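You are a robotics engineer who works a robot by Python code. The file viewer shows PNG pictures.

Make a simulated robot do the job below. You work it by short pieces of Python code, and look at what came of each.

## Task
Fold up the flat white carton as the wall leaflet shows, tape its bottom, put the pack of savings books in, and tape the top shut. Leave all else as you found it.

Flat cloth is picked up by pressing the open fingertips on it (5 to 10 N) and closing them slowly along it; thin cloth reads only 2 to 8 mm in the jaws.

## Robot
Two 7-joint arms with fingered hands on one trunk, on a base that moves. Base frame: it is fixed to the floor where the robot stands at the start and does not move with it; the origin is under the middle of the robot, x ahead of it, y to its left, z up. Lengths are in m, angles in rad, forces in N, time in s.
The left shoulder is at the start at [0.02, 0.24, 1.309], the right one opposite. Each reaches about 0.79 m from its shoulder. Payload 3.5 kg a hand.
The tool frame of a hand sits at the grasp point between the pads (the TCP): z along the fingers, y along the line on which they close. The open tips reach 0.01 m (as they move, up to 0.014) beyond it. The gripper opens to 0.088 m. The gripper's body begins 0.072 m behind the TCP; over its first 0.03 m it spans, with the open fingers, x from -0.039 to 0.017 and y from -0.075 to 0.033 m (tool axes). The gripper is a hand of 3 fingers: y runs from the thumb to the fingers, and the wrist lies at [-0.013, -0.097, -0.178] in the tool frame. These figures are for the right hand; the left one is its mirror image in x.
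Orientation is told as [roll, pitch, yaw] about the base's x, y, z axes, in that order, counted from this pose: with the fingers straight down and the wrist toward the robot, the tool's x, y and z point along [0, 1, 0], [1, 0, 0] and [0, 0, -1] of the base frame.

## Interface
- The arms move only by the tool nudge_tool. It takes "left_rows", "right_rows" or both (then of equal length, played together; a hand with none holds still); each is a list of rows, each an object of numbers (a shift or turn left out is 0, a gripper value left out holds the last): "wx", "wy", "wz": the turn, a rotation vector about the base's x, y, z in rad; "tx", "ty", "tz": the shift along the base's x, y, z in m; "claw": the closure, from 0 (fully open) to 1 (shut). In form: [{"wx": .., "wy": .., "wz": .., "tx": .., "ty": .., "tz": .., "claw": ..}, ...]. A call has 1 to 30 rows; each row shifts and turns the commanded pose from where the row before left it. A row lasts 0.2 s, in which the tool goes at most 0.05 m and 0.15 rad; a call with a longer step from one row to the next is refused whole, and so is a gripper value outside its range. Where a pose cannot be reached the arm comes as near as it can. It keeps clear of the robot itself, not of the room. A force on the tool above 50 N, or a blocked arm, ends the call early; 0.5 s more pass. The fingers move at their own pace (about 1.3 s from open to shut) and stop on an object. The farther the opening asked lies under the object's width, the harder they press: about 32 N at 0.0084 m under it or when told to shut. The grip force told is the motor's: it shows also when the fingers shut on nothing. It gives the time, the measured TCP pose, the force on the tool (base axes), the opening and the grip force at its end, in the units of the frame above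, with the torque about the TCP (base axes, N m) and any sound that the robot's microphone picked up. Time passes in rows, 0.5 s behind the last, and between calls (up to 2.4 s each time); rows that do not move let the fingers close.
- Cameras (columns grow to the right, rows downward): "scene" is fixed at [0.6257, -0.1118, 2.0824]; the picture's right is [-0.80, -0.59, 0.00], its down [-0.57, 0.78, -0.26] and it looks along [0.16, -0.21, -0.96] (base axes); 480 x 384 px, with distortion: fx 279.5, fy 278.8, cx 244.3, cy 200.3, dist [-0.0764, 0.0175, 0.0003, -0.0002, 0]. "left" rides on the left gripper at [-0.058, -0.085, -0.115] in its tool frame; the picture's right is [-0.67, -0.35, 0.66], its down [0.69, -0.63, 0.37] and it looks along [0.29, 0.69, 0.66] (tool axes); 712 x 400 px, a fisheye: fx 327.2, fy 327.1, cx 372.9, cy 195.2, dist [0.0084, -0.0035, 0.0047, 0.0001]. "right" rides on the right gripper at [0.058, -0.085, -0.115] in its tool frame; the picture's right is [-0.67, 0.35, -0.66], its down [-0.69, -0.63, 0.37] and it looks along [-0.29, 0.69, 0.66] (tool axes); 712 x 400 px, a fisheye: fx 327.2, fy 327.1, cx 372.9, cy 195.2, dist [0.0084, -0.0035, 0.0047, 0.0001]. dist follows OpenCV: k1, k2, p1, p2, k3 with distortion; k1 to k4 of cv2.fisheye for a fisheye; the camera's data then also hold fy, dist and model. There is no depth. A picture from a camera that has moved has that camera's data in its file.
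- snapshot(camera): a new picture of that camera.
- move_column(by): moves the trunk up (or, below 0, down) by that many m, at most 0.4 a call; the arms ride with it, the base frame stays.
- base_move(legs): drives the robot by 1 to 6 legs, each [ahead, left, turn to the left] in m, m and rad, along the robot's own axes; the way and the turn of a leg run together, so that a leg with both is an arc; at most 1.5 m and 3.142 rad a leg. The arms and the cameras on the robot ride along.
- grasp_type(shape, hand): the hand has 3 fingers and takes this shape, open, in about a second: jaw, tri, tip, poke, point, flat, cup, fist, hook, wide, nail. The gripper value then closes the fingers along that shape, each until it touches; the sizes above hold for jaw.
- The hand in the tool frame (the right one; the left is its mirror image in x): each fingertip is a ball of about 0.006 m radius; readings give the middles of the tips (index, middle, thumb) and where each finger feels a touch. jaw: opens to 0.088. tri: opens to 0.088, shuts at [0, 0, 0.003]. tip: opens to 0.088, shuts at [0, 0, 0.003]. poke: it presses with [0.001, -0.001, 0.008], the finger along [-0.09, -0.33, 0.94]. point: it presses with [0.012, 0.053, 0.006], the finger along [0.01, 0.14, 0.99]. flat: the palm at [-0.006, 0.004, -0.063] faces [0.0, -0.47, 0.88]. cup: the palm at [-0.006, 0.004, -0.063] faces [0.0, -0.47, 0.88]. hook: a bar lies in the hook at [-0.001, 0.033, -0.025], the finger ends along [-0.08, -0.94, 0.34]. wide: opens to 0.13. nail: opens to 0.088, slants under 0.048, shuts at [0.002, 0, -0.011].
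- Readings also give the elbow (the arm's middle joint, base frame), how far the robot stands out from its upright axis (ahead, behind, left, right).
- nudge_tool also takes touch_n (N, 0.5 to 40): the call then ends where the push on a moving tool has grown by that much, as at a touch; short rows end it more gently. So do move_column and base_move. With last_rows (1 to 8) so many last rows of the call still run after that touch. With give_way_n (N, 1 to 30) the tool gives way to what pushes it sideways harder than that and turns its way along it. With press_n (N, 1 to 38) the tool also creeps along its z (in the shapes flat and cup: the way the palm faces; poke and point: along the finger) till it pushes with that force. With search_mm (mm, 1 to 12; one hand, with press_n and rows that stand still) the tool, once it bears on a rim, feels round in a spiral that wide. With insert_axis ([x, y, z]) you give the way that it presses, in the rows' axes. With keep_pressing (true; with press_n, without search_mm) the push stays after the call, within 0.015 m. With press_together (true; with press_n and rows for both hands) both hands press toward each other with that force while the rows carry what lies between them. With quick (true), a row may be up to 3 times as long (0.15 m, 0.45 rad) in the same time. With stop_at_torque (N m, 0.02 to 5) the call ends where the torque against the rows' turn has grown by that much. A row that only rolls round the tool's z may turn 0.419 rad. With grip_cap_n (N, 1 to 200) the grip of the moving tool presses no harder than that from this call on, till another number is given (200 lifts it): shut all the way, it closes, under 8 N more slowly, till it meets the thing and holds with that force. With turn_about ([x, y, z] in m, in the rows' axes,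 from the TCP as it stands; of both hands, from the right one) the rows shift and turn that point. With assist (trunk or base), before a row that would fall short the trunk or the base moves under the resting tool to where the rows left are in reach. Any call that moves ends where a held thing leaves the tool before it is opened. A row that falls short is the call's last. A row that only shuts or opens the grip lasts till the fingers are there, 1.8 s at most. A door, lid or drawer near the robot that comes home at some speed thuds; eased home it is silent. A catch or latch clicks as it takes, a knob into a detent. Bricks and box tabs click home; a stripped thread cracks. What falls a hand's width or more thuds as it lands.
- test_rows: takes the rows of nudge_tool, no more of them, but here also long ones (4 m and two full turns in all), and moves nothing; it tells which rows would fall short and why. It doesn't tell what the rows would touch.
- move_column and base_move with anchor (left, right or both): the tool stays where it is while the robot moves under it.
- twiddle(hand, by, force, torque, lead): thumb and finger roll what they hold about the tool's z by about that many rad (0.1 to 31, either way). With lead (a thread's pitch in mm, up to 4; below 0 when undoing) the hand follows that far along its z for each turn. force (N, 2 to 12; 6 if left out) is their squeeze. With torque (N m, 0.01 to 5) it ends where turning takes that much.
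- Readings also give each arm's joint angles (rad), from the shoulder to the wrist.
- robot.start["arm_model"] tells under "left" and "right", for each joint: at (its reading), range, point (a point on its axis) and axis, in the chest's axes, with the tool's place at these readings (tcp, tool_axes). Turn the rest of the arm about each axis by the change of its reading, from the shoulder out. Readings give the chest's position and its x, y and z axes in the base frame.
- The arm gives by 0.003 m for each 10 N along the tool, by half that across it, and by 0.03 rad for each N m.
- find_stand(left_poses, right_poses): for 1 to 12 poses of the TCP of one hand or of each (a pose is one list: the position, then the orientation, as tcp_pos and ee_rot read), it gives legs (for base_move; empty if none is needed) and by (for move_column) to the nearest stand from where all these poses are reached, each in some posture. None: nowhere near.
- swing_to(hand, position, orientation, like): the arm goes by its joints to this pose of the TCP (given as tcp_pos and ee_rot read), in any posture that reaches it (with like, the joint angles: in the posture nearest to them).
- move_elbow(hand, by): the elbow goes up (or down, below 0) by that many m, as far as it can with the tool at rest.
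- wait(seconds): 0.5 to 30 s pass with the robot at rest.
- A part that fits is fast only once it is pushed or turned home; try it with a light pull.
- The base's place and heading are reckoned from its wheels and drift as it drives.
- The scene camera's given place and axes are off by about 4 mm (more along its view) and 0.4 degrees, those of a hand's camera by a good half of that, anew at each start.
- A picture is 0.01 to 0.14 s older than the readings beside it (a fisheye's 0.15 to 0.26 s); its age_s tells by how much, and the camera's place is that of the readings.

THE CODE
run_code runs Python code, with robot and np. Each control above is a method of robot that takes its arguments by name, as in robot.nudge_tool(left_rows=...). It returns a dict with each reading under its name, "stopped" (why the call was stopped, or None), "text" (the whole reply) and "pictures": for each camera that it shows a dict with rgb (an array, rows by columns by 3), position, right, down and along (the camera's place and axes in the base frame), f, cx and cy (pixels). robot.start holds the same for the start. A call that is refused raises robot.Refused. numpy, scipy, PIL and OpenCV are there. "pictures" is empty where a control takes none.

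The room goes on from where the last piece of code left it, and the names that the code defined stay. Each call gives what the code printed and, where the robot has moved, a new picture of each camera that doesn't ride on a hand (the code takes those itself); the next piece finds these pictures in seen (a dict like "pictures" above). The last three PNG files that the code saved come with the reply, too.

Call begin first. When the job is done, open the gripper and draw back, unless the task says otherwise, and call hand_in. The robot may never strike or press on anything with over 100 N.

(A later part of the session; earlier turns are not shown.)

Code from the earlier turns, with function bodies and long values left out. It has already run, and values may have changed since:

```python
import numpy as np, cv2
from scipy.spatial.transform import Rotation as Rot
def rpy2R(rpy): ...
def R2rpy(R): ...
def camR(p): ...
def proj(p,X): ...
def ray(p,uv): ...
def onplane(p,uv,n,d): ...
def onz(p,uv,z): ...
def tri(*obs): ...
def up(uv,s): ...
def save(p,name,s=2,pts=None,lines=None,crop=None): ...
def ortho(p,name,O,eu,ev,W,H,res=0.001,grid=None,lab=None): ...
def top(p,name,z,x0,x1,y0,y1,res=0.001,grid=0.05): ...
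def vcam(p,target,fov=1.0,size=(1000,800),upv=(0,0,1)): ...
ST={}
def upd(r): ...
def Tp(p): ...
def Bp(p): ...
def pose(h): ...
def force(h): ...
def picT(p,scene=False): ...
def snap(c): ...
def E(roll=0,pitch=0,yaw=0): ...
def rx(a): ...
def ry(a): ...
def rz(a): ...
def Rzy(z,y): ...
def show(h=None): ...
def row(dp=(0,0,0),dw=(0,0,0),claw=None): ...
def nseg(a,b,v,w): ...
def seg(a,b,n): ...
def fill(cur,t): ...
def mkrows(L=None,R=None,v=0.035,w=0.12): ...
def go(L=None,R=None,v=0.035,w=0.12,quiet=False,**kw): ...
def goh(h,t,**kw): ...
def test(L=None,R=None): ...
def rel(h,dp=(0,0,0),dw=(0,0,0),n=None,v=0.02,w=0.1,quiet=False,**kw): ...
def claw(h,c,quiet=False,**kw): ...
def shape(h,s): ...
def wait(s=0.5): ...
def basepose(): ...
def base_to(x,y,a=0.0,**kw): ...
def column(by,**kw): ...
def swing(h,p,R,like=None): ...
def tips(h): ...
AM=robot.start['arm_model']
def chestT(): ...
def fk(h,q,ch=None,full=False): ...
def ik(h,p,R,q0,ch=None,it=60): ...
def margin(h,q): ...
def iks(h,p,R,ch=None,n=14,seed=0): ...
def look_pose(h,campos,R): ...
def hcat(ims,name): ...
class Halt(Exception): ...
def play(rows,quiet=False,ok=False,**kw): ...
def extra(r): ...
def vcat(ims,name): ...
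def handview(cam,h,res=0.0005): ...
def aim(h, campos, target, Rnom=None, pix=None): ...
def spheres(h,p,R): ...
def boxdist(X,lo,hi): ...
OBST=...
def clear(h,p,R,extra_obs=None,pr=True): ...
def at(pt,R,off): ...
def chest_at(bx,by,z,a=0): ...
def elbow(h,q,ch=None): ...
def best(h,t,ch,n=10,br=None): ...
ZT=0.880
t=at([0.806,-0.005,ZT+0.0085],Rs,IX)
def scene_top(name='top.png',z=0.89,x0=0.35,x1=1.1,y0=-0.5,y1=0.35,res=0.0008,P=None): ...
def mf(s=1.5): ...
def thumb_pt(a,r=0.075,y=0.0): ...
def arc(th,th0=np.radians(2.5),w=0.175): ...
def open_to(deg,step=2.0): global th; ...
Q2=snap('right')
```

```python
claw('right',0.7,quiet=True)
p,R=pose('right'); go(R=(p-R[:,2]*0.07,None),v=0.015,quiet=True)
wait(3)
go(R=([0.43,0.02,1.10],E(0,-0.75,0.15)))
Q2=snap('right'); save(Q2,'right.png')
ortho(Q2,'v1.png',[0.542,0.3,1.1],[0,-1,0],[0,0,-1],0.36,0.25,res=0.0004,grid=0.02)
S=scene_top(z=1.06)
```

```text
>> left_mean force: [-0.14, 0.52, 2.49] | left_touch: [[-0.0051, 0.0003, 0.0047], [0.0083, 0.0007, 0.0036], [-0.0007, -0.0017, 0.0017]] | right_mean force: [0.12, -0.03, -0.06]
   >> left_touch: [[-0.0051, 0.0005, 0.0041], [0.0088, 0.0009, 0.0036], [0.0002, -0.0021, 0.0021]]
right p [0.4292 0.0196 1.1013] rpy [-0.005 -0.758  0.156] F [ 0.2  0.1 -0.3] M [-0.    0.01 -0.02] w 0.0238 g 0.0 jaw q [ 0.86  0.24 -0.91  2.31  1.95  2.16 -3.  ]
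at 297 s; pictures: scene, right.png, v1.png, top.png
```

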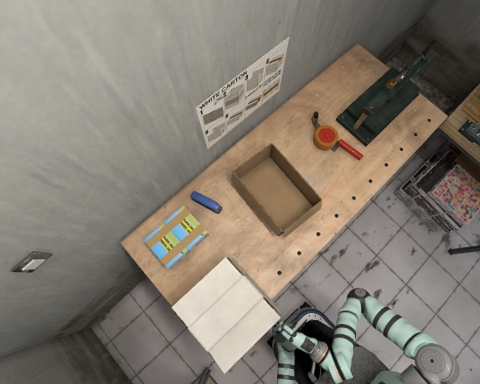

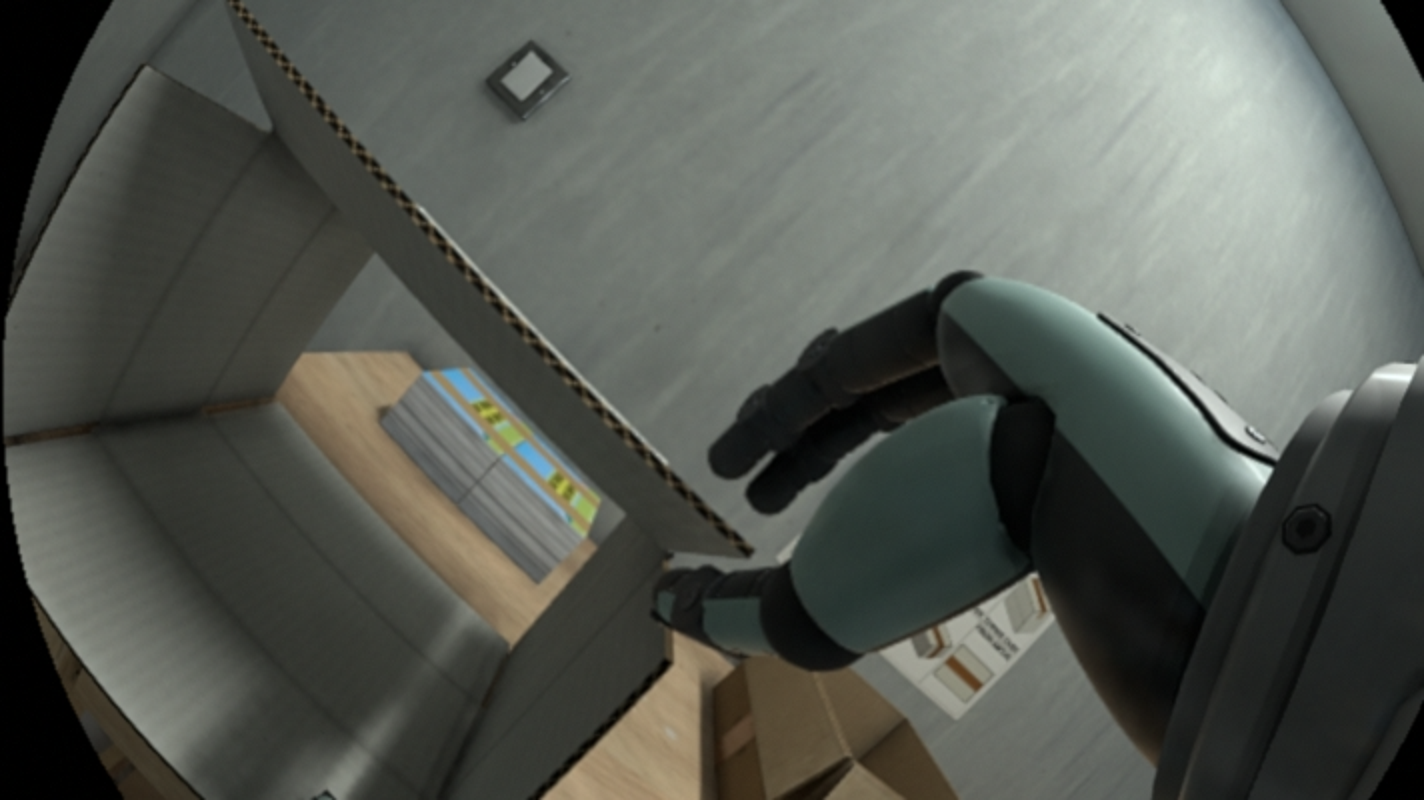

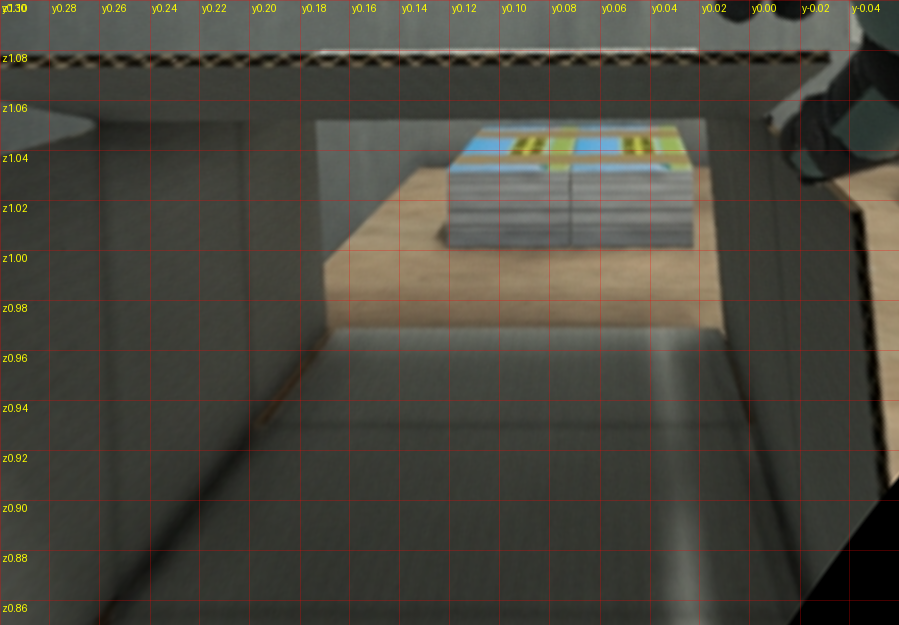

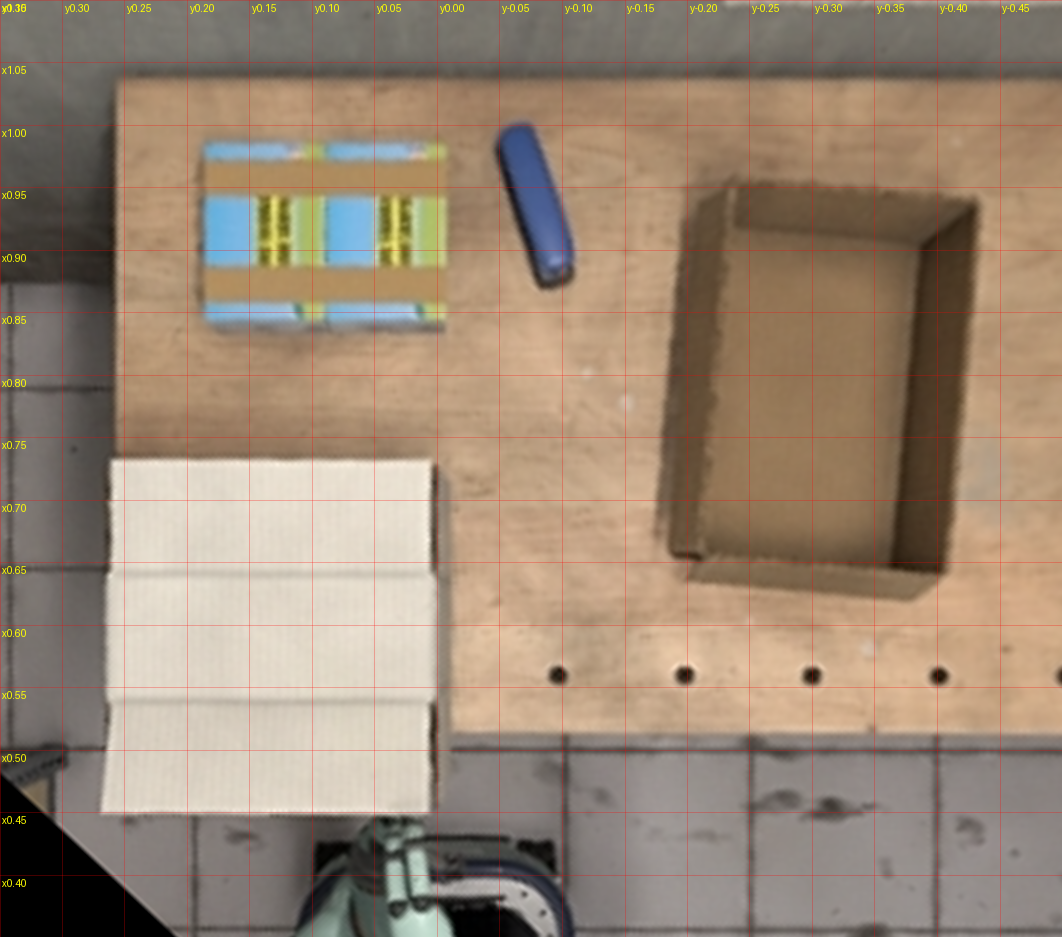

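```python
claw('left',0.7,quiet=True)
p,R=pose('left'); go(L=(p-R[:,2]*0.06,None),v=0.015,quiet=True)
def track(h,path,q0,ch):
    q=np.array(q0); Q=[]; 
    for p,R in path:
        q,e=ik_opt(h,p,R,q,ch)
        if e>2e-3: return None
        Q.append(q)
    return np.array(Q)
def ik_opt(h,p,R,q0,ch,k=3):
    # IK with null-space push away from limits
    lim=np.array(AM[h]['range']); q,e=ik(h,p,R,q0,ch)
    for _ in range(k):
        pp,RR,pts,axs=fk(h,q,ch,True); J=np.vstack([np.cross(axs,pp-pts).T,0.3*axs.T])
        n=np.linalg.svd(J)[2][-1]
        cost=lambda q:np.sum(np.exp(-4*(q-lim[:,0]))+np.exp(-4*(lim[:,1]-q)))
        c=[cost(q+s*n) for s in(-0.08,0,0.08)]; s=(-0.08,0,0.08)[int(np.argmin(c))]
        if s==0: break
        q2,e2=ik(h,p,R,q+s*n,ch)
        if e2<=max(e,1e-3): q,e=q2,e2
    return q,e
def dense(path,v=0.03,w=0.15):
    out=[path[0]]
    for a,b in zip(path[:-1],path[1:]):
        n=nseg(a,b,v,w); dw=Rot.from_matrix(b[1]@a[1].T).as_rotvec()
        out+=[(a[0]+(b[0]-a[0])*i/n,Rot.from_rotvec(dw*i/n).as_matrix()@a[1]) for i in range(1,n+1)]
    return out
def plan(h,path,ch,n=12,pr=True):
    path=dense(path); res=[]
    for q0 in iks(h,path[0][0],path[0][1],ch,n):
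        q0,_=ik_opt(h,*path[0],q0,ch,k=10)
        if any(abs(q0-r[1][0]).max()<0.35 for r in res): continue
        Q=track(h,path,q0,ch)
        if Q is None or abs(np.diff(Q,axis=0)).max(initial=0)>0.9: continue
        res.append((min(margin(h,q) for q in Q),Q))
    res.sort(key=lambda r:-r[0])
    if pr:
        for m,Q in res[:3]: print(h,round(m,2),np.round(Q[0],2),'->',np.round(Q[-1],2),'elb',np.round(elbow(h,Q[0],ch),2),np.round(elbow(h,Q[-1],ch),2))
        if not res: print(h,'no path')
    return res
RR0=Rzy([1,0,0],[0,1,0]); RL0=Rzy([1,0,0],[0,-1,0])
def standpath(y0,y1,R0_,x0=0.49,x1=0.65):
    out=[]
    for a in np.radians([0,15,30,45,60,75,90]):
        s=a/(np.pi/2)
        z=ZT+0.245*np.sin(a)+0.088*np.cos(a)+0.004*np.sin(2*a)
        out.append((np.array([x0+(x1-x0)*s,y0+(y1-y0)*s,z]),ry(a)@R0_))
    return out
for bx,z in[(0.03,1.3),(0.06,1.33)]:
    ch=chest_at(bx,0.09,z); print(bx,z)
    plan('right',standpath(-0.013,-0.07,RR0),ch); plan('left',standpath(0.253,0.196,RL0),ch)
```

```text
0.03 1.3
right no path
left no path
0.06 1.33
right 0.44 [-0.04  0.45 -0.63  1.72  0.21  0.18 -1.54] -> [ 1.2   0.45 -0.41  0.68  2.02 -1.95 -0.66] elb [ 0.08 -0.27  1.05] [ 0.38 -0.2   1.27]
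right 0.43 [ 0.37  0.76 -1.24  1.74 -1.41 -0.73  0.94] -> [ 1.2   0.45 -0.41  0.68  2.02 -1.96 -0.66] elb [ 0.19 -0.33  1.12] [ 0.38 -0.2   1.27]
right 0.13 [-0.2   0.09 -0.27  1.71 -1.49  0.5  -0.31] -> [ 1.41  0.65 -1.31  0.7  -1.36  1.55  1.32] elb [ 0.04 -0.17  1.03] [ 0.38 -0.23  1.33]
left 0.45 [ 0.21  0.85 -1.03  1.74  1.08  0.58 -2.24] -> [ 1.24  0.37 -0.47  0.67  1.98 -1.87 -0.63] elb [0.15 0.54 1.12] [0.38 0.36 1.27]
left 0.44 [-0.03  0.63 -0.63  1.73  0.29  0.29 -1.53] -> [ 1.24  0.38 -0.48  0.67  1.99 -1.86 -0.63] elb [0.08 0.49 1.08] [0.38 0.36 1.27]
left 0.43 [-0.11  0.5  -0.47  1.73 -0.49  0.3  -0.86] -> [ 1.24  0.38 -0.48  0.67  1.99 -1.86 -0.63] elb [0.06 0.46 1.06] [0.38 0.36 1.27]
at 301 s; pictures: scene
```

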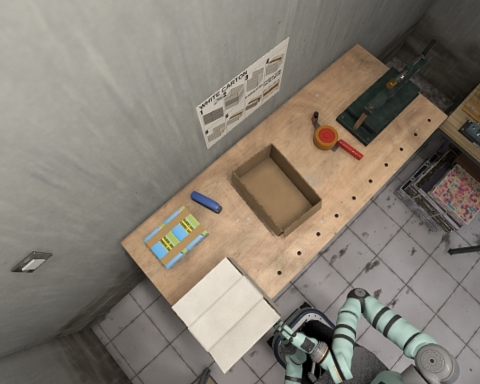

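```python
go(R=([0.40,-0.15,1.05],E(0,-0.8,0.3)),quiet=True)
t=aim('right',[0.33,-0.22,1.12],[0.3,0.8,1.0],Rnom=E(0.2,-1.09,1.4)); print(t[0],R2rpy(t[1])); test(R=t)
```

```text
>> right hand out of reach, approached as far as the arm can: row 3 (row 3: joint 4, 7 at its end (1 is at the shoulder); short by 0.013 m and 0.017 rad)
left p [0.4192 0.0295 0.8838] rpy [-0.03  -1.538 -0.12 ] F [0.5 0.9 0.8] M [-0.05  0.01 -0.01] w 0.0245 g 0.2 jaw q [ 0.19  0.23 -0.97  1.42 -1.82 -1.4   2.68]
right p [ 0.4179 -0.053   1.078 ] rpy [ 0.    -0.773  0.22 ] F [-0.1 -0.5 -0.5] M [ 0.05 -0.03  0.03] w 0.0238 g 0.1 jaw q [ 0.48  0.33 -0.69  2.51  2.22  1.75 -3.01]
Traceback (most recent call last):
  File "code49", line 2, in <module>
    go(R=([0.40,-0.15,1.05],E(0,-0.8,0.3)),quiet=True)
    ~~^^^^^^^^^^^^^^^^^^^^^^^^^^^^^^^^^^^^^^^^^^^^^^^^
  File "code16", line 11, in play
    show(); raise Halt(str(r['stopped']))
            ^^^^^^^^^^^^^^^^^^^^^^^^^^^^^
Halt: None
at 302 s; pictures: scene
```

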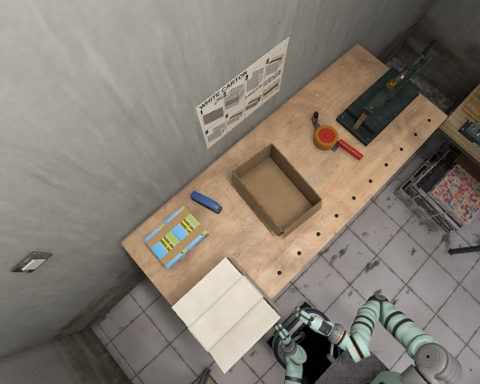

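```python
base_to(-0.12,0.0,0)
column(1.33-ST['chest position'][2]); show()
CHT=np.array([[1.381,-0.02,0.0],[1.33,Tp(ST['chest position'])[0]-basepose()[0][0],np.arcsin(-ST['chest axes'][0][2])],[1.308,-0.023,0.017],[1.275,-0.024,0.033],[1.2035,-0.004,0.085],[1.12,0.0206,0.175],[1.0,0.07,0.32]]); print(CHT[1])
def swing_best(h,p,R,br=-1,like=None):
    if like is None:
        S=[q for q in iks(h,np.array(p,float),R,None,16) if (br is None or np.sign(q[5])==br)]
        S=[ik_opt(h,p,R,q,None,10)[0] for q in S]
        S.sort(key=lambda q:-margin(h,q)); like=S[0]
    print('like',np.round(like,2))
    return swing(h,p,R,like)
swing_best('right',[0.36,-0.22,1.1],E(0,-0.7,0.5))
Q2=snap('right'); save(Q2,'right.png')
```

```text
base (array([-0.1185, -0.0013]), np.float64(0.0009999999999999731)) [0.456, 0.252, 0.359, 0.383]
chest [-0.1441 -0.0011  1.3318] [-0.405, 0.05]
left p [0.3044 0.0282 1.0125] rpy [-0.008 -1.537 -0.142] F [-0.1  0.7 -0.5] M [0.03 0.02 0.  ] w 0.0245 g 0.1 jaw q [ 0.22  0.23 -1.03  1.32 -1.72 -1.46  2.72]
right p [ 0.3021 -0.0547  1.2061] rpy [ 0.    -0.773  0.216] F [-0.3 -0.5  0.9] M [0.01 0.   0.  ] w 0.0238 g 0.1 jaw q [ 0.74  0.64 -0.95  2.44  2.29  1.84 -2.58]
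[ 1.33   -0.0256  0.0089]
like [ 0.1   0.81 -0.25  2.06  0.85 -0.55  0.26]
right p [ 0.3602 -0.2202  1.0999] rpy [ 0.008 -0.703  0.494] F [ 0.8 -0.4  0.2] M [-0.03 -0.03  0.  ] w 0.0238 g 0.1 jaw q [ 0.1   0.82 -0.25  2.07  0.84 -0.55  0.29]
at 309 s; pictures: scene, right.png
```

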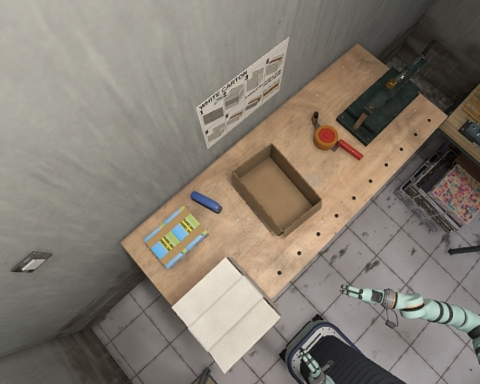

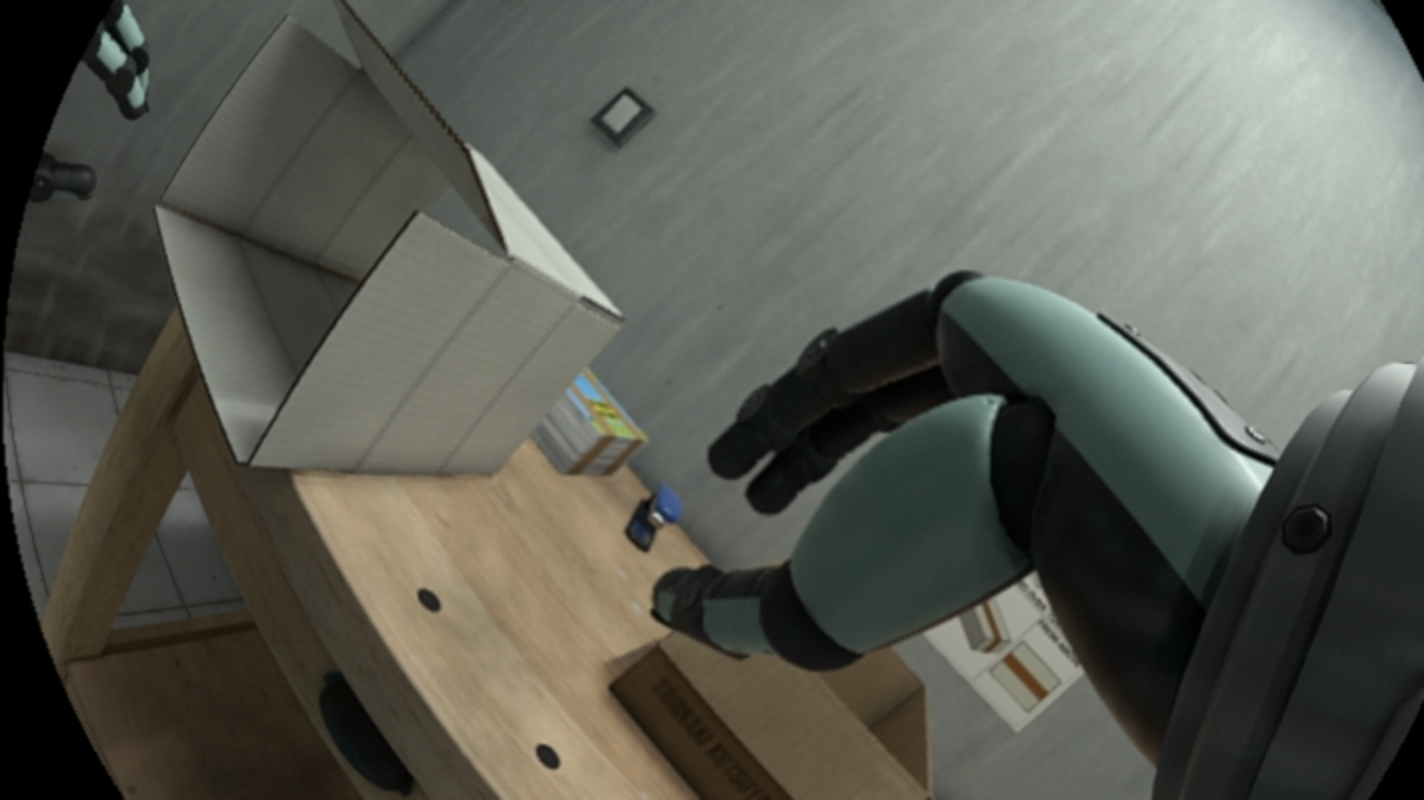

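```python
T1=Q2
go(L=([0.27,0.15,0.85],E(0,-0.8,-0.2)),quiet=True)
t=aim('right',[0.27,-0.15,1.12],[0.35,0.8,0.9],Rnom=E(0.0,-0.7,1.2),pix=(280,200)); print(t[0],R2rpy(t[1])); test(R=t)
go(R=t); H1=snap('right'); save(H1,'h1.png')
go(R=(t[0]+[0.0,0,0.2],None),quiet=True); H2=snap('right'); save(H2,'h2.png')
```

```text
[ 0.3265 -0.0098  1.0889] [ 0.1209 -0.747   1.481 ]
TEST 4 every row is in reach
right fingertips at the last pose, as now bent (base frame): [[0.319, -0.054, 1.1], [0.332, -0.057, 1.099], [0.316, -0.083, 1.073]]
right p [ 0.3271 -0.0124  1.0881] rpy [ 0.119 -0.741  1.485] F [-0.6 -0.5 -0.8] M [-0.    0.02  0.01] w 0.0238 g 0.0 jaw q [ 1.42  0.8  -1.92  1.49  0.39  0.89  0.59]
at 315 s; pictures: scene, h1.png, h2.png
```

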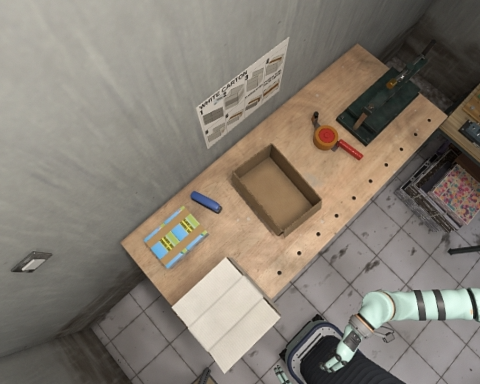

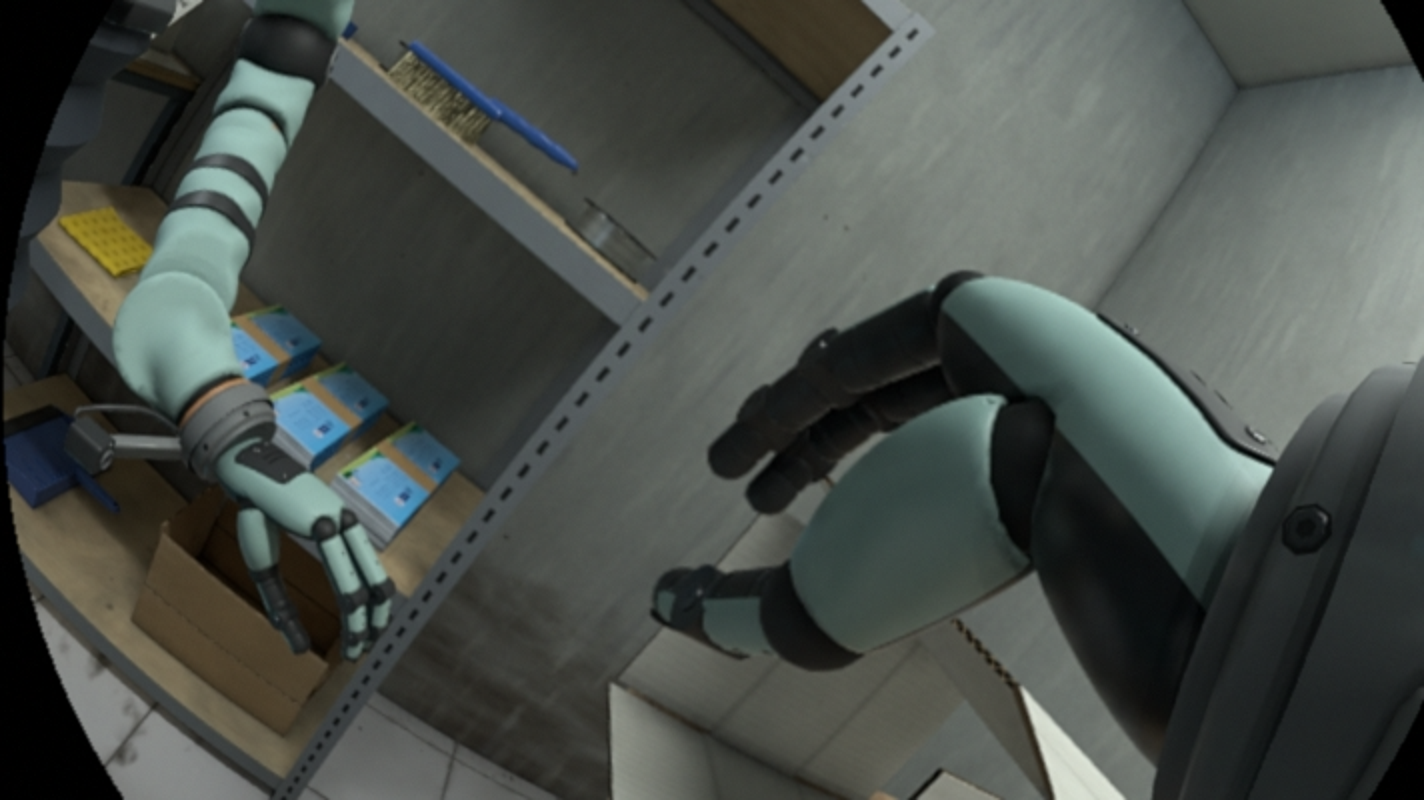

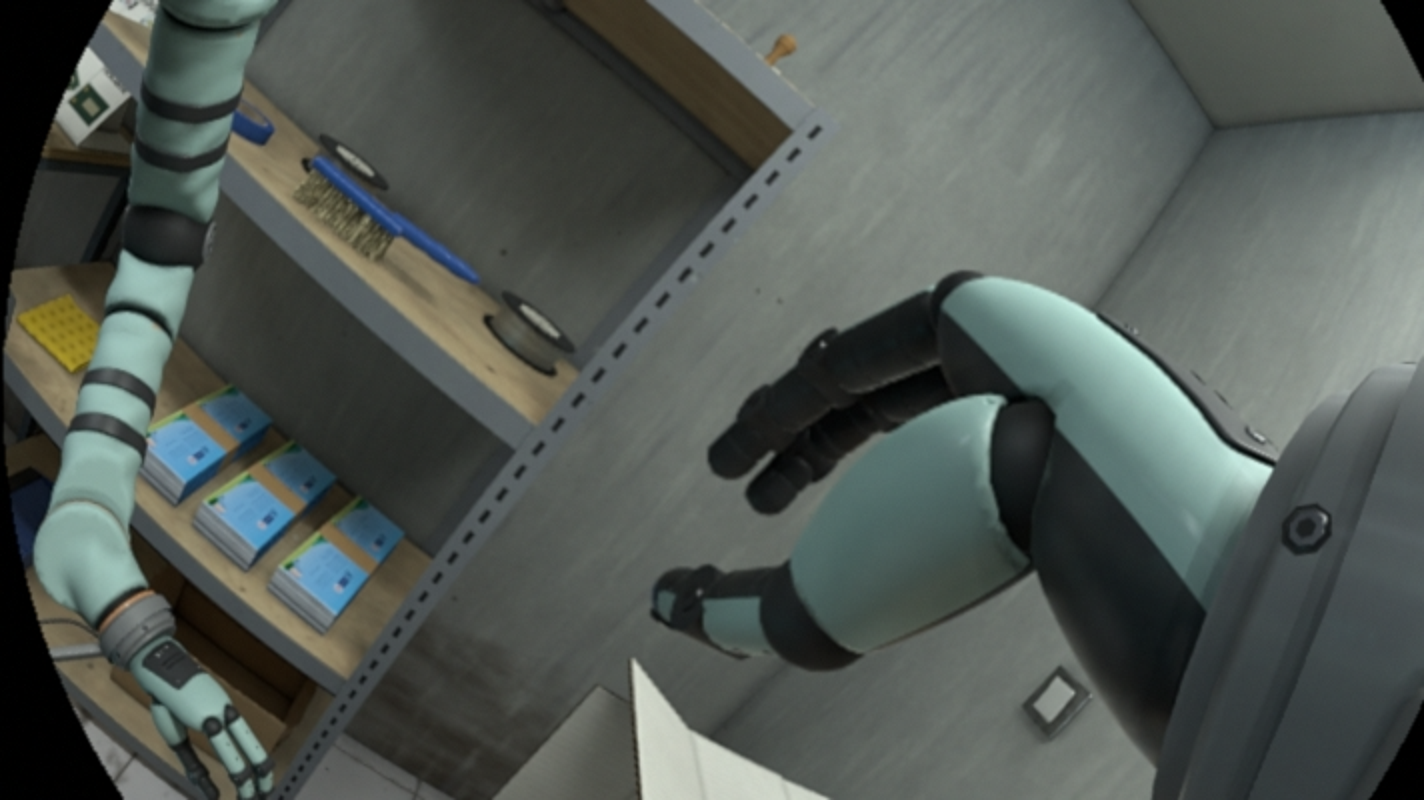

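```python
print('post top',tri((H1,up((932,30),2)),(H2,up((835,125),2))))
print('mid shelf',tri((H1,up((622,327),2)),(H2,up((518,452),2))))
print('brush end',tri((H1,up((577,171),2)),(H2,up((477,280),2))))
print('yellow',tri((H1,up((60,222),2)),(H2,up((18,318),2))))
for nm,uv in dict(rs_top=(417,212),rs_bot=(250,462),ls_top=(288,17),ls_bot=(162,202)).items(): print(nm,onplane(T1,up(uv,2),[1,0,0],0.453))
```

```text
post top (array([0.3695, 0.6212, 1.6096]), array([0.0026, 0.0026]))
mid shelf (array([0.3384, 0.6303, 1.0506]), array([0.0007, 0.0007]))
brush end (array([0.1566, 0.7568, 1.1624]), array([0.0042, 0.0042]))
yellow (array([-0.5378,  0.7387,  0.5644]), array([0.0016, 0.0016]))
rs_top [ 0.453  -0.0003  1.0596]
rs_bot [ 0.453  -0.0127  0.8847]
ls_top [0.453  0.2555 1.0603]
ls_bot [0.453  0.2427 0.8889]
at 315 s; pictures: none, as the robot has not moved
```

```python
OBST['shelf']=([-0.7,0.61,0],[0.38,1.0,1.65])
ch=chest_at(0.09,0.0,1.33)
pR=standpath(-0.008,-0.10,RR0); pL=standpath(0.25,0.158,RL0)
pre=lambda t,d=0.07:(t[0]-t[1][:,2]*d,t[1])
resR=plan('right',[pre(pR[0])]+pR,ch); resL=plan('left',[pre(pL[0])]+pL,ch)
for t in pR[::2]: clear('right',*t)
```

```text
right 0.39 [-0.26  0.27 -0.8   1.84  0.78  0.18 -2.43] -> [ 1.13  0.48 -0.58  0.98  2.06 -1.81 -0.48] elb [ 0.04 -0.3   1.04] [ 0.4  -0.3   1.25]
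right 0.39 [-0.35  0.16 -0.69  1.83 -0.43  0.14 -1.3 ] -> [ 1.13  0.47 -0.56  0.98  2.05 -1.82 -0.48] elb [ 0.01 -0.27  1.04] [ 0.4  -0.3   1.25]
right 0.39 [-0.29  0.24 -0.77  1.83  0.49  0.15 -2.16] -> [ 1.13  0.47 -0.57  0.98  2.05 -1.82 -0.48] elb [ 0.03 -0.29  1.04] [ 0.4  -0.3   1.25]
left 0.38 [-0.34  0.89 -0.56  1.87  0.22  0.58 -1.56] -> [ 1.08  0.55 -0.48  0.99  2.1  -1.92 -0.51] elb [0.03 0.46 1.14] [0.39 0.33 1.25]
left 0.38 [-0.02  1.14 -1.07  1.89  0.8   0.87 -2.15] -> [ 1.08  0.56 -0.5   0.99  2.11 -1.91 -0.52] elb [0.11 0.5  1.18] [0.39 0.33 1.25]
left 0.38 [-0.48  0.56 -0.22  1.86 -0.72  0.62 -0.81] -> [ 1.08  0.56 -0.51  0.99  2.11 -1.91 -0.52] elb [-0.02  0.39  1.09] [0.39 0.33 1.25]
clear right [(0.097, 'table', 'thumbbase'), (0.244, 'brown', 'thumbbase'), (0.431, 'pack', 'thumbbase')]
clear right [(0.205, 'brown', 'thumbbase'), (0.209, 'table', 'cam'), (0.405, 'pack', 'thumbbase')]
clear right [(0.207, 'brown', 'thumbbase'), (0.299, 'table', 'thumbbase'), (0.383, 'pack', 'knuckle')]
clear right [(0.181, 'brown', 'thumbbase'), (0.293, 'table', 'thumbbase'), (0.321, 'pack', 'knuckle')]
at 315 s; pictures: none, as the robot has not moved
```

```python
dx=np.array([0.09-basepose()[0][0],0,0])
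tR=pre(pR[0],0.085); tL=pre(pL[0],0.085)
go(R=([0.30,-0.15,1.12],E(0,-0.8,0.5)),quiet=True)
swing('right',tR[0]-dx+[0,-0.06,0],tR[1],like=[0.3,0.8,-1.2,1.85,-1.4,-0.7,0.9])
swing('left',tL[0]-dx,tL[1],like=[-0.48,0.56,-0.22,1.86,-0.72,0.62,-0.81])
base_to(0.09,0,0); show()
test(R=[tR]+pR,L=[tL]+pL)
```

```text
right p [ 0.1958 -0.0687  0.9675] rpy [-1.572  0.     1.572] F [ 0.3 -0.4 -0.5] M [-0.   -0.04 -0.02] w 0.0238 g 0.0 jaw q [ 0.09  0.72 -1.25  1.95 -1.45 -0.78  0.67]
left p [0.1962 0.2498 0.9686] rpy [ 1.568  0.002 -1.569] F [ 0.4 -0.1 -0.6] M [0.   0.   0.01] w 0.0246 g 0.0 jaw q [-0.53  0.56 -0.21  1.88 -0.73  0.64 -0.83]
base (array([0.0941, 0.002 ]), np.float64(-0.0030000000000000304)) [0.327, 0.254, 0.453, 0.484]
left p [0.4082 0.249  0.9682] rpy [ 1.57   0.002 -1.575] F [-0.1 -0.4  0. ] M [-0.01 -0.    0.01] w 0.0246 g 0.1 jaw q [-0.53  0.56 -0.21  1.88 -0.73  0.64 -0.83]
right p [ 0.4063 -0.0684  0.9686] rpy [-1.572  0.001  1.566] F [ 0.2 -0.4  0.6] M [-0.01 -0.    0.02] w 0.0238 g 0.0 jaw q [ 0.09  0.71 -1.25  1.94 -1.45 -0.78  0.67]
TEST 8 every row is in reach
left fingertips at the last pose, as now bent (base frame): [[0.659, 0.021, 1.122], [0.673, 0.019, 1.122], [0.671, 0.059, 1.122]]
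right fingertips at the last pose, as now bent (base frame): [[0.62, -0.195, 1.122], [0.633, -0.198, 1.122], [0.618, -0.235, 1.122]]
at 326 s; pictures: scene
```

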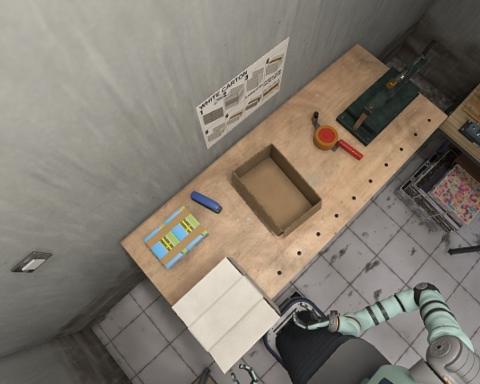

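```python
play({'left':[row(claw=0.45)],'right':[row(claw=0.45)]},quiet=True)
go(R=([0.42,-0.008,0.972],RR0),L=([0.42,0.25,0.972],RL0))
Q=snap('left'); Q2=snap('right')
pts=[[0.452,-0.0127,0.885],[0.452,0,1.06],[0.452,0.2427,0.885],[0.452,0.2555,1.06]]
save(Q,'left.png',pts=pts); save(Q2,'right.png',pts=pts)
```

```text
left p [0.4186 0.2489 0.9714] rpy [ 1.57   0.002 -1.575] F [ 0.6  0.8 -1.1] M [0.   0.04 0.  ] w 0.0475 g 0.1 jaw q [-0.49  0.56 -0.22  1.88 -0.73  0.61 -0.8 ]
right p [ 0.4202 -0.0086  0.9716] rpy [-1.573  0.001  1.566] F [-0.4  0.1 -0.3] M [-0.03 -0.01  0.02] w 0.0471 g 0.2 jaw q [ 0.13  0.52 -1.24  1.86 -1.34 -0.74  0.48]
at 328 s; pictures: scene, left.png, right.png
```

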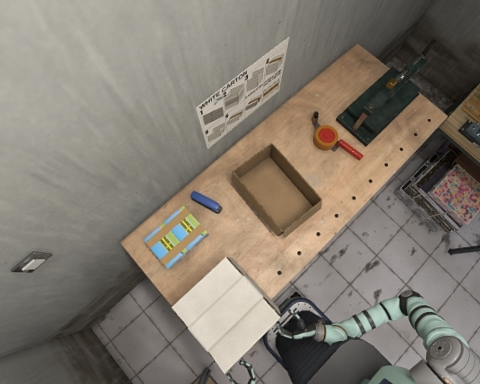

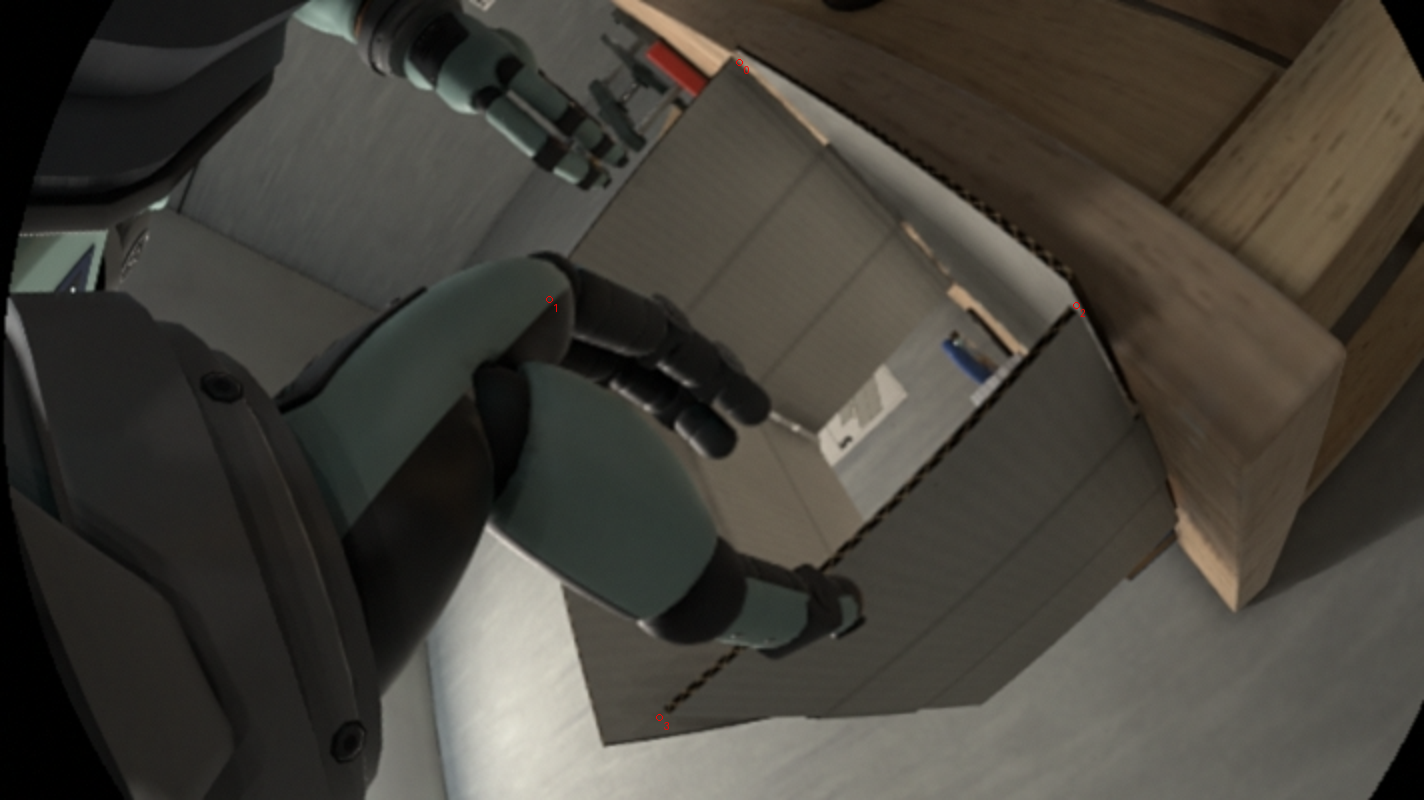

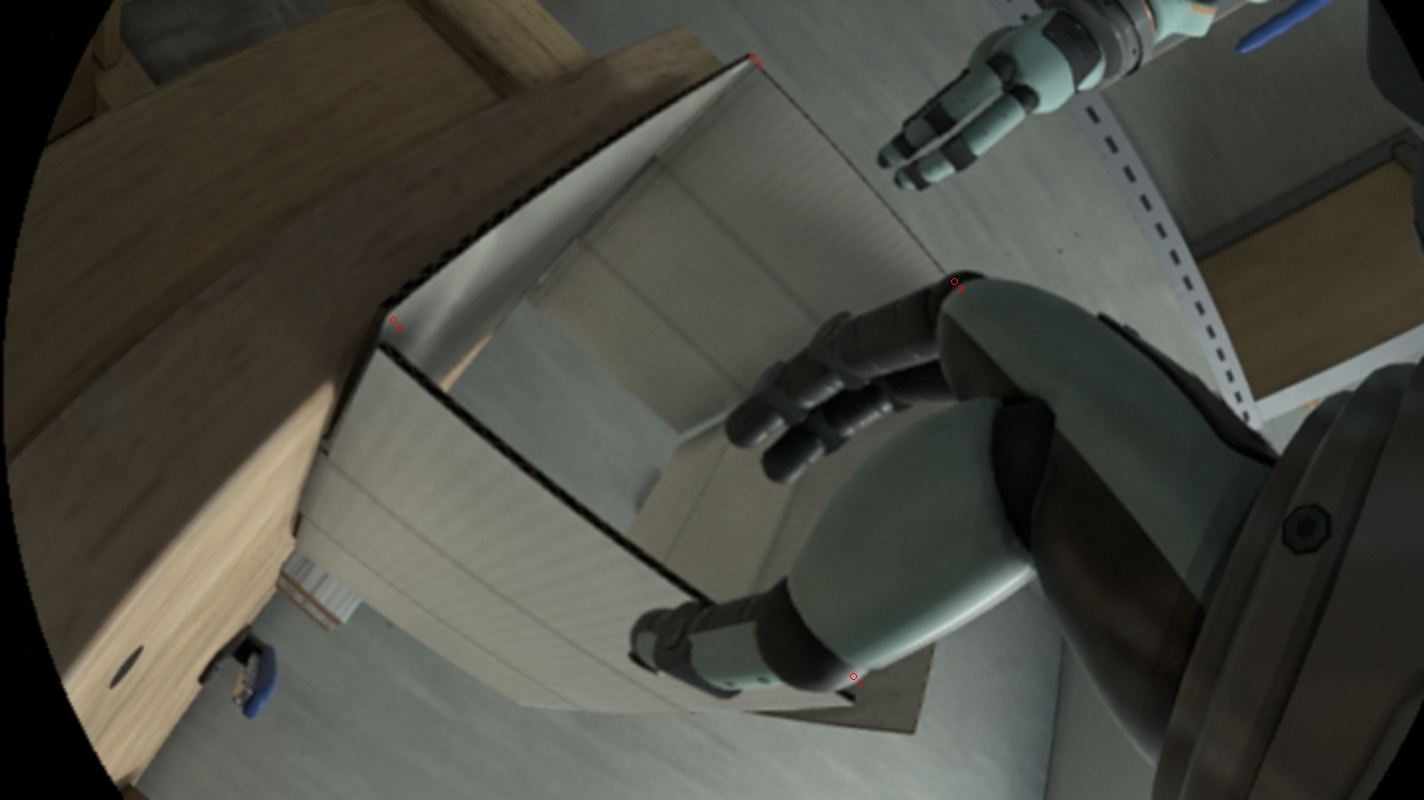

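```python
go(R=([0.495,-0.012,0.972],RR0),L=([0.495,0.25,0.972],RL0),v=0.012,touch_n=3)
play({'left':[row(claw=1)],'right':[row(claw=1)]},grip_cap_n=28); show()
def standpose(a,y0,y1,R0_,x0=0.495,x1=0.66,lift=0.008):
    s=a/(np.pi/2); z=ZT+0.241*np.sin(a)+0.092*np.cos(a)+lift*min(1,a/0.2)
    return (np.array([x0+(x1-x0)*s,y0+(y1-y0)*s,z]),ry(a)@R0_)
A=np.radians([5,15,30,45])
go(R=[standpose(a,-0.012,-0.104,RR0) for a in A],L=[standpose(a,0.25,0.158,RL0) for a in A],v=0.015,w=0.07)
Q2=snap('right'); save(Q2,'right.png')
```

```text
left p [0.4977 0.2505 0.973 ] rpy [ 1.569 -0.002 -1.571] F [-1.2 -0.8 -0.1] M [0.01 0.   0.04] w 0.0475 g 0.0 jaw q [-0.26  0.58 -0.26  1.74 -0.71  0.54 -0.69]
right p [ 0.4948 -0.0112  0.9706] rpy [-1.567 -0.004  1.574] F [ 0.2  0.5 -0.6] M [ 0.01  0.02 -0.01] w 0.0471 g 0.2 jaw q [ 0.28  0.5  -1.18  1.73 -1.3  -0.65  0.56]
   >> left_mean force: [-0.03, 0.08, 0.18] | left_touch: [[-0.0047, 0.0006, 0.0042], [0.0039, 0.0015, 0.0031], [-0.0012, -0.0036, 0.0022]] | right_mean force: [0.04, -0.18, 0.01] | right_touch: [[0.0041, 0.0004, 0.002], [-0.009, 0.002, 0.003], [0.0003, -0.0023, 0.0019]]
left p [0.4977 0.2503 0.9729] rpy [ 1.57  -0.002 -1.573] F [0.1 0.7 1.9] M [-0.05 -0.01 -0.07] w 0.0001 g 27.7 jaw q [-0.26  0.58 -0.26  1.74 -0.71  0.54 -0.69]
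right p [ 0.4947 -0.0113  0.9705] rpy [-1.567 -0.002  1.574] F [ 0.4 -1.3 -0.5] M [-0.03  0.    0.04] w 0.0 g 27.7 jaw q [ 0.28  0.5  -1.18  1.73 -1.3  -0.65  0.56]
   >> left_touch: [[-0.0049, 0.002, 0.0045], [0.007, 0.0013, 0.0031], [-0.0012, -0.0017, 0.0027]] | right_touch: [[0.005, 0.0007, 0.0034], [-0.0088, 0.0022, 0.0037], [-0.0003, -0.0015, 0.0021]]
left p [0.577  0.2044 1.1222] rpy [ 0.784  0.    -1.568] F [ 0.7 -0.4  0.6] M [-0.02 -0.02 -0.03] w 0.0001 g 28.2 jaw q [ 1.45  1.4  -1.78  2.07  0.77 -0.17 -0.1 ]
right p [ 0.5769 -0.0581  1.1237] rpy [-0.784  0.003  1.568] F [ 0.4 -0.2 -0.7] M [0.02 0.06 0.06] w 0.0 g 28.0 jaw q [ 1.11  0.94 -1.2   2.04  0.92 -0.81 -0.02]
at 338 s; pictures: scene, right.png
```

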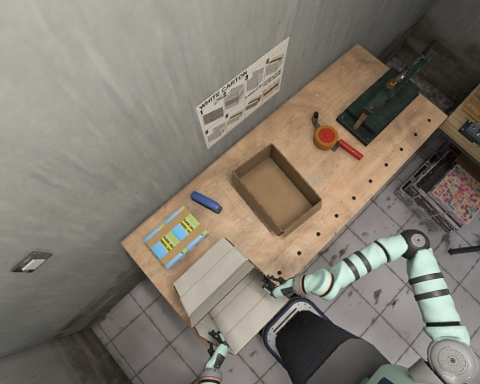

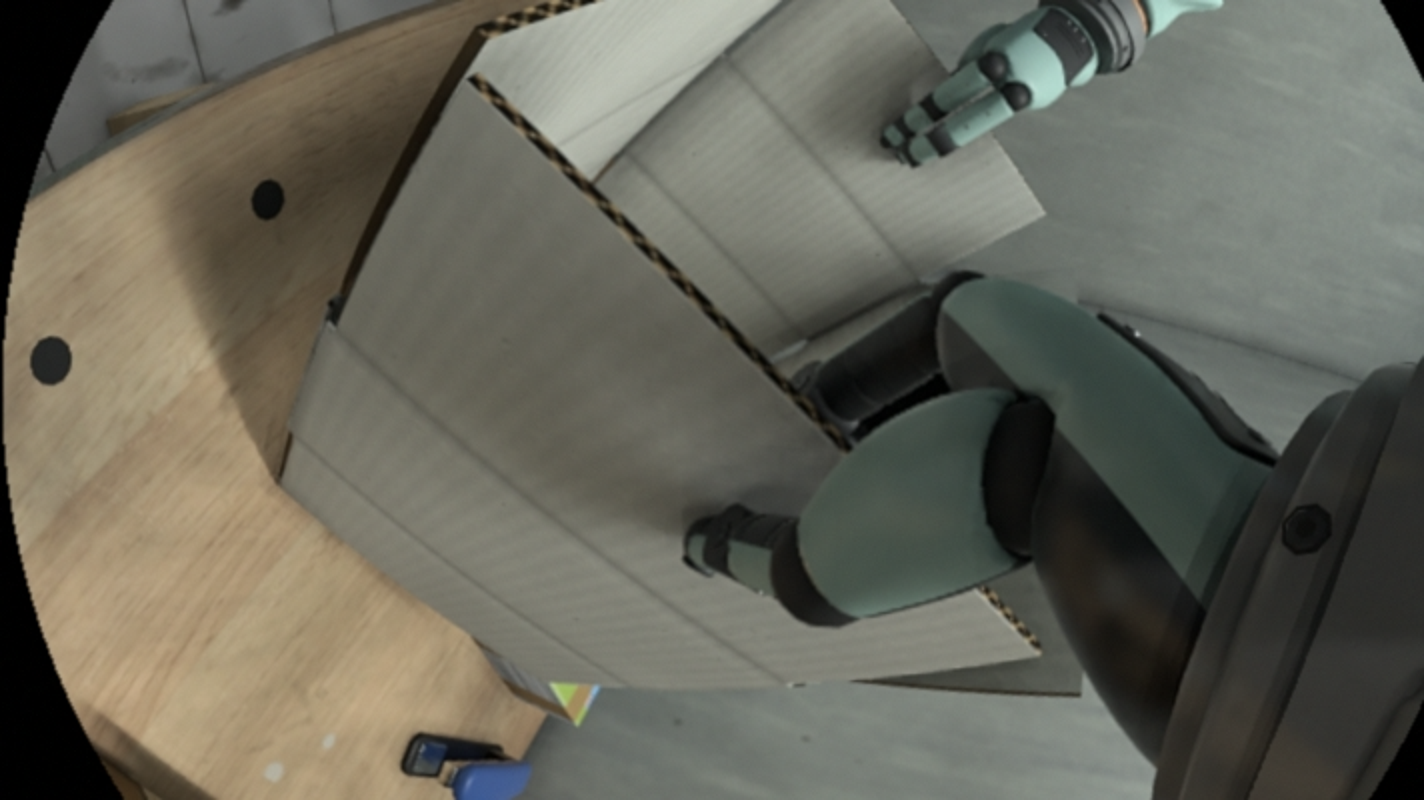

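```python
print('elbow',Tp(ST['left_elbow']))
A=np.radians([60,75,90])
go(R=[standpose(a,-0.012,-0.104,RR0) for a in A],L=[standpose(a,0.25,0.158,RL0) for a in A],v=0.015,w=0.07)
print('elbow',Tp(ST['left_elbow'])); print(mf(2))
Q2=snap('right'); save(Q2,'right.png')
r=play({h:[row([0,0,-0.002])]*10 for h in('left','right')},touch_n=2.5); show(); print(mf(2))
```

```text
elbow [0.2873 0.4864 1.3973]
   >> left_touch: [[-0.0047, 0.002, 0.0038], [0.0068, 0.0005, 0.003], [-0.0013, -0.0011, 0.0021]] | right_touch: [[0.0051, 0.001, 0.0035], [-0.0088, 0.0018, 0.0035], [0.0008, -0.0017, 0.0027]]
left p [0.6603 0.1566 1.1287] rpy [ 0.002  0.004 -1.569] F [ 1.2 -0.5 -0.7] M [-0.02 -0.03  0.  ] w 0.0001 g 27.5 jaw q [ 1.87  0.61 -2.53  0.98 -0.02  1.22  1.  ]
right p [ 0.6624 -0.1041  1.13  ] rpy [-0.004 -0.003  1.572] F [-0.3  0.1  0. ] M [ 0.03 -0.    0.03] w 0.0 g 29.0 jaw q [ 1.4   0.66 -1.28  0.94  2.55 -1.41 -0.77]
elbow [0.4119 0.2857 1.4367]
(array([ 0.1619, -0.3873, -0.72  ]), array([-0.2925,  0.4346, -0.68  ]))
   >> left_touch: [[-0.0053, 0.0024, 0.0041], [0.0073, 0.001, 0.0025], [-0.0008, -0.0021, 0.0011]] | right_touch: [[0.0049, 0.0011, 0.0033], [-0.0083, 0.0023, 0.0031], [0.0016, -0.0019, 0.0016]] | stopped in row 8 (left hand): the force on the tool changed by as much as was asked; the commanded pose now lies on the row's line, as far along as the tool got
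left p [0.66   0.1572 1.1183] rpy [ 0.002  0.003 -1.569] F [ 0.4 -0.9  0.3] M [-0.04  0.    0.  ] w 0.0001 g 28.0 jaw q [ 1.8   0.67 -2.34  0.98 -0.22  1.19  1.11]
right p [ 0.6616 -0.1036  1.1175] rpy [-0.001 -0.005  1.573] F [0.5 1.  1.1] M [ 0.04  0.03 -0.01] w 0.0 g 27.7 jaw q [ 1.37  0.65 -1.22  0.94  2.5  -1.42 -0.76]
(array([ 0.2908, -0.872 , -0.07  ]), array([-0.1522,  0.9481, -0.05  ]))
at 348 s; pictures: scene, right.png
```

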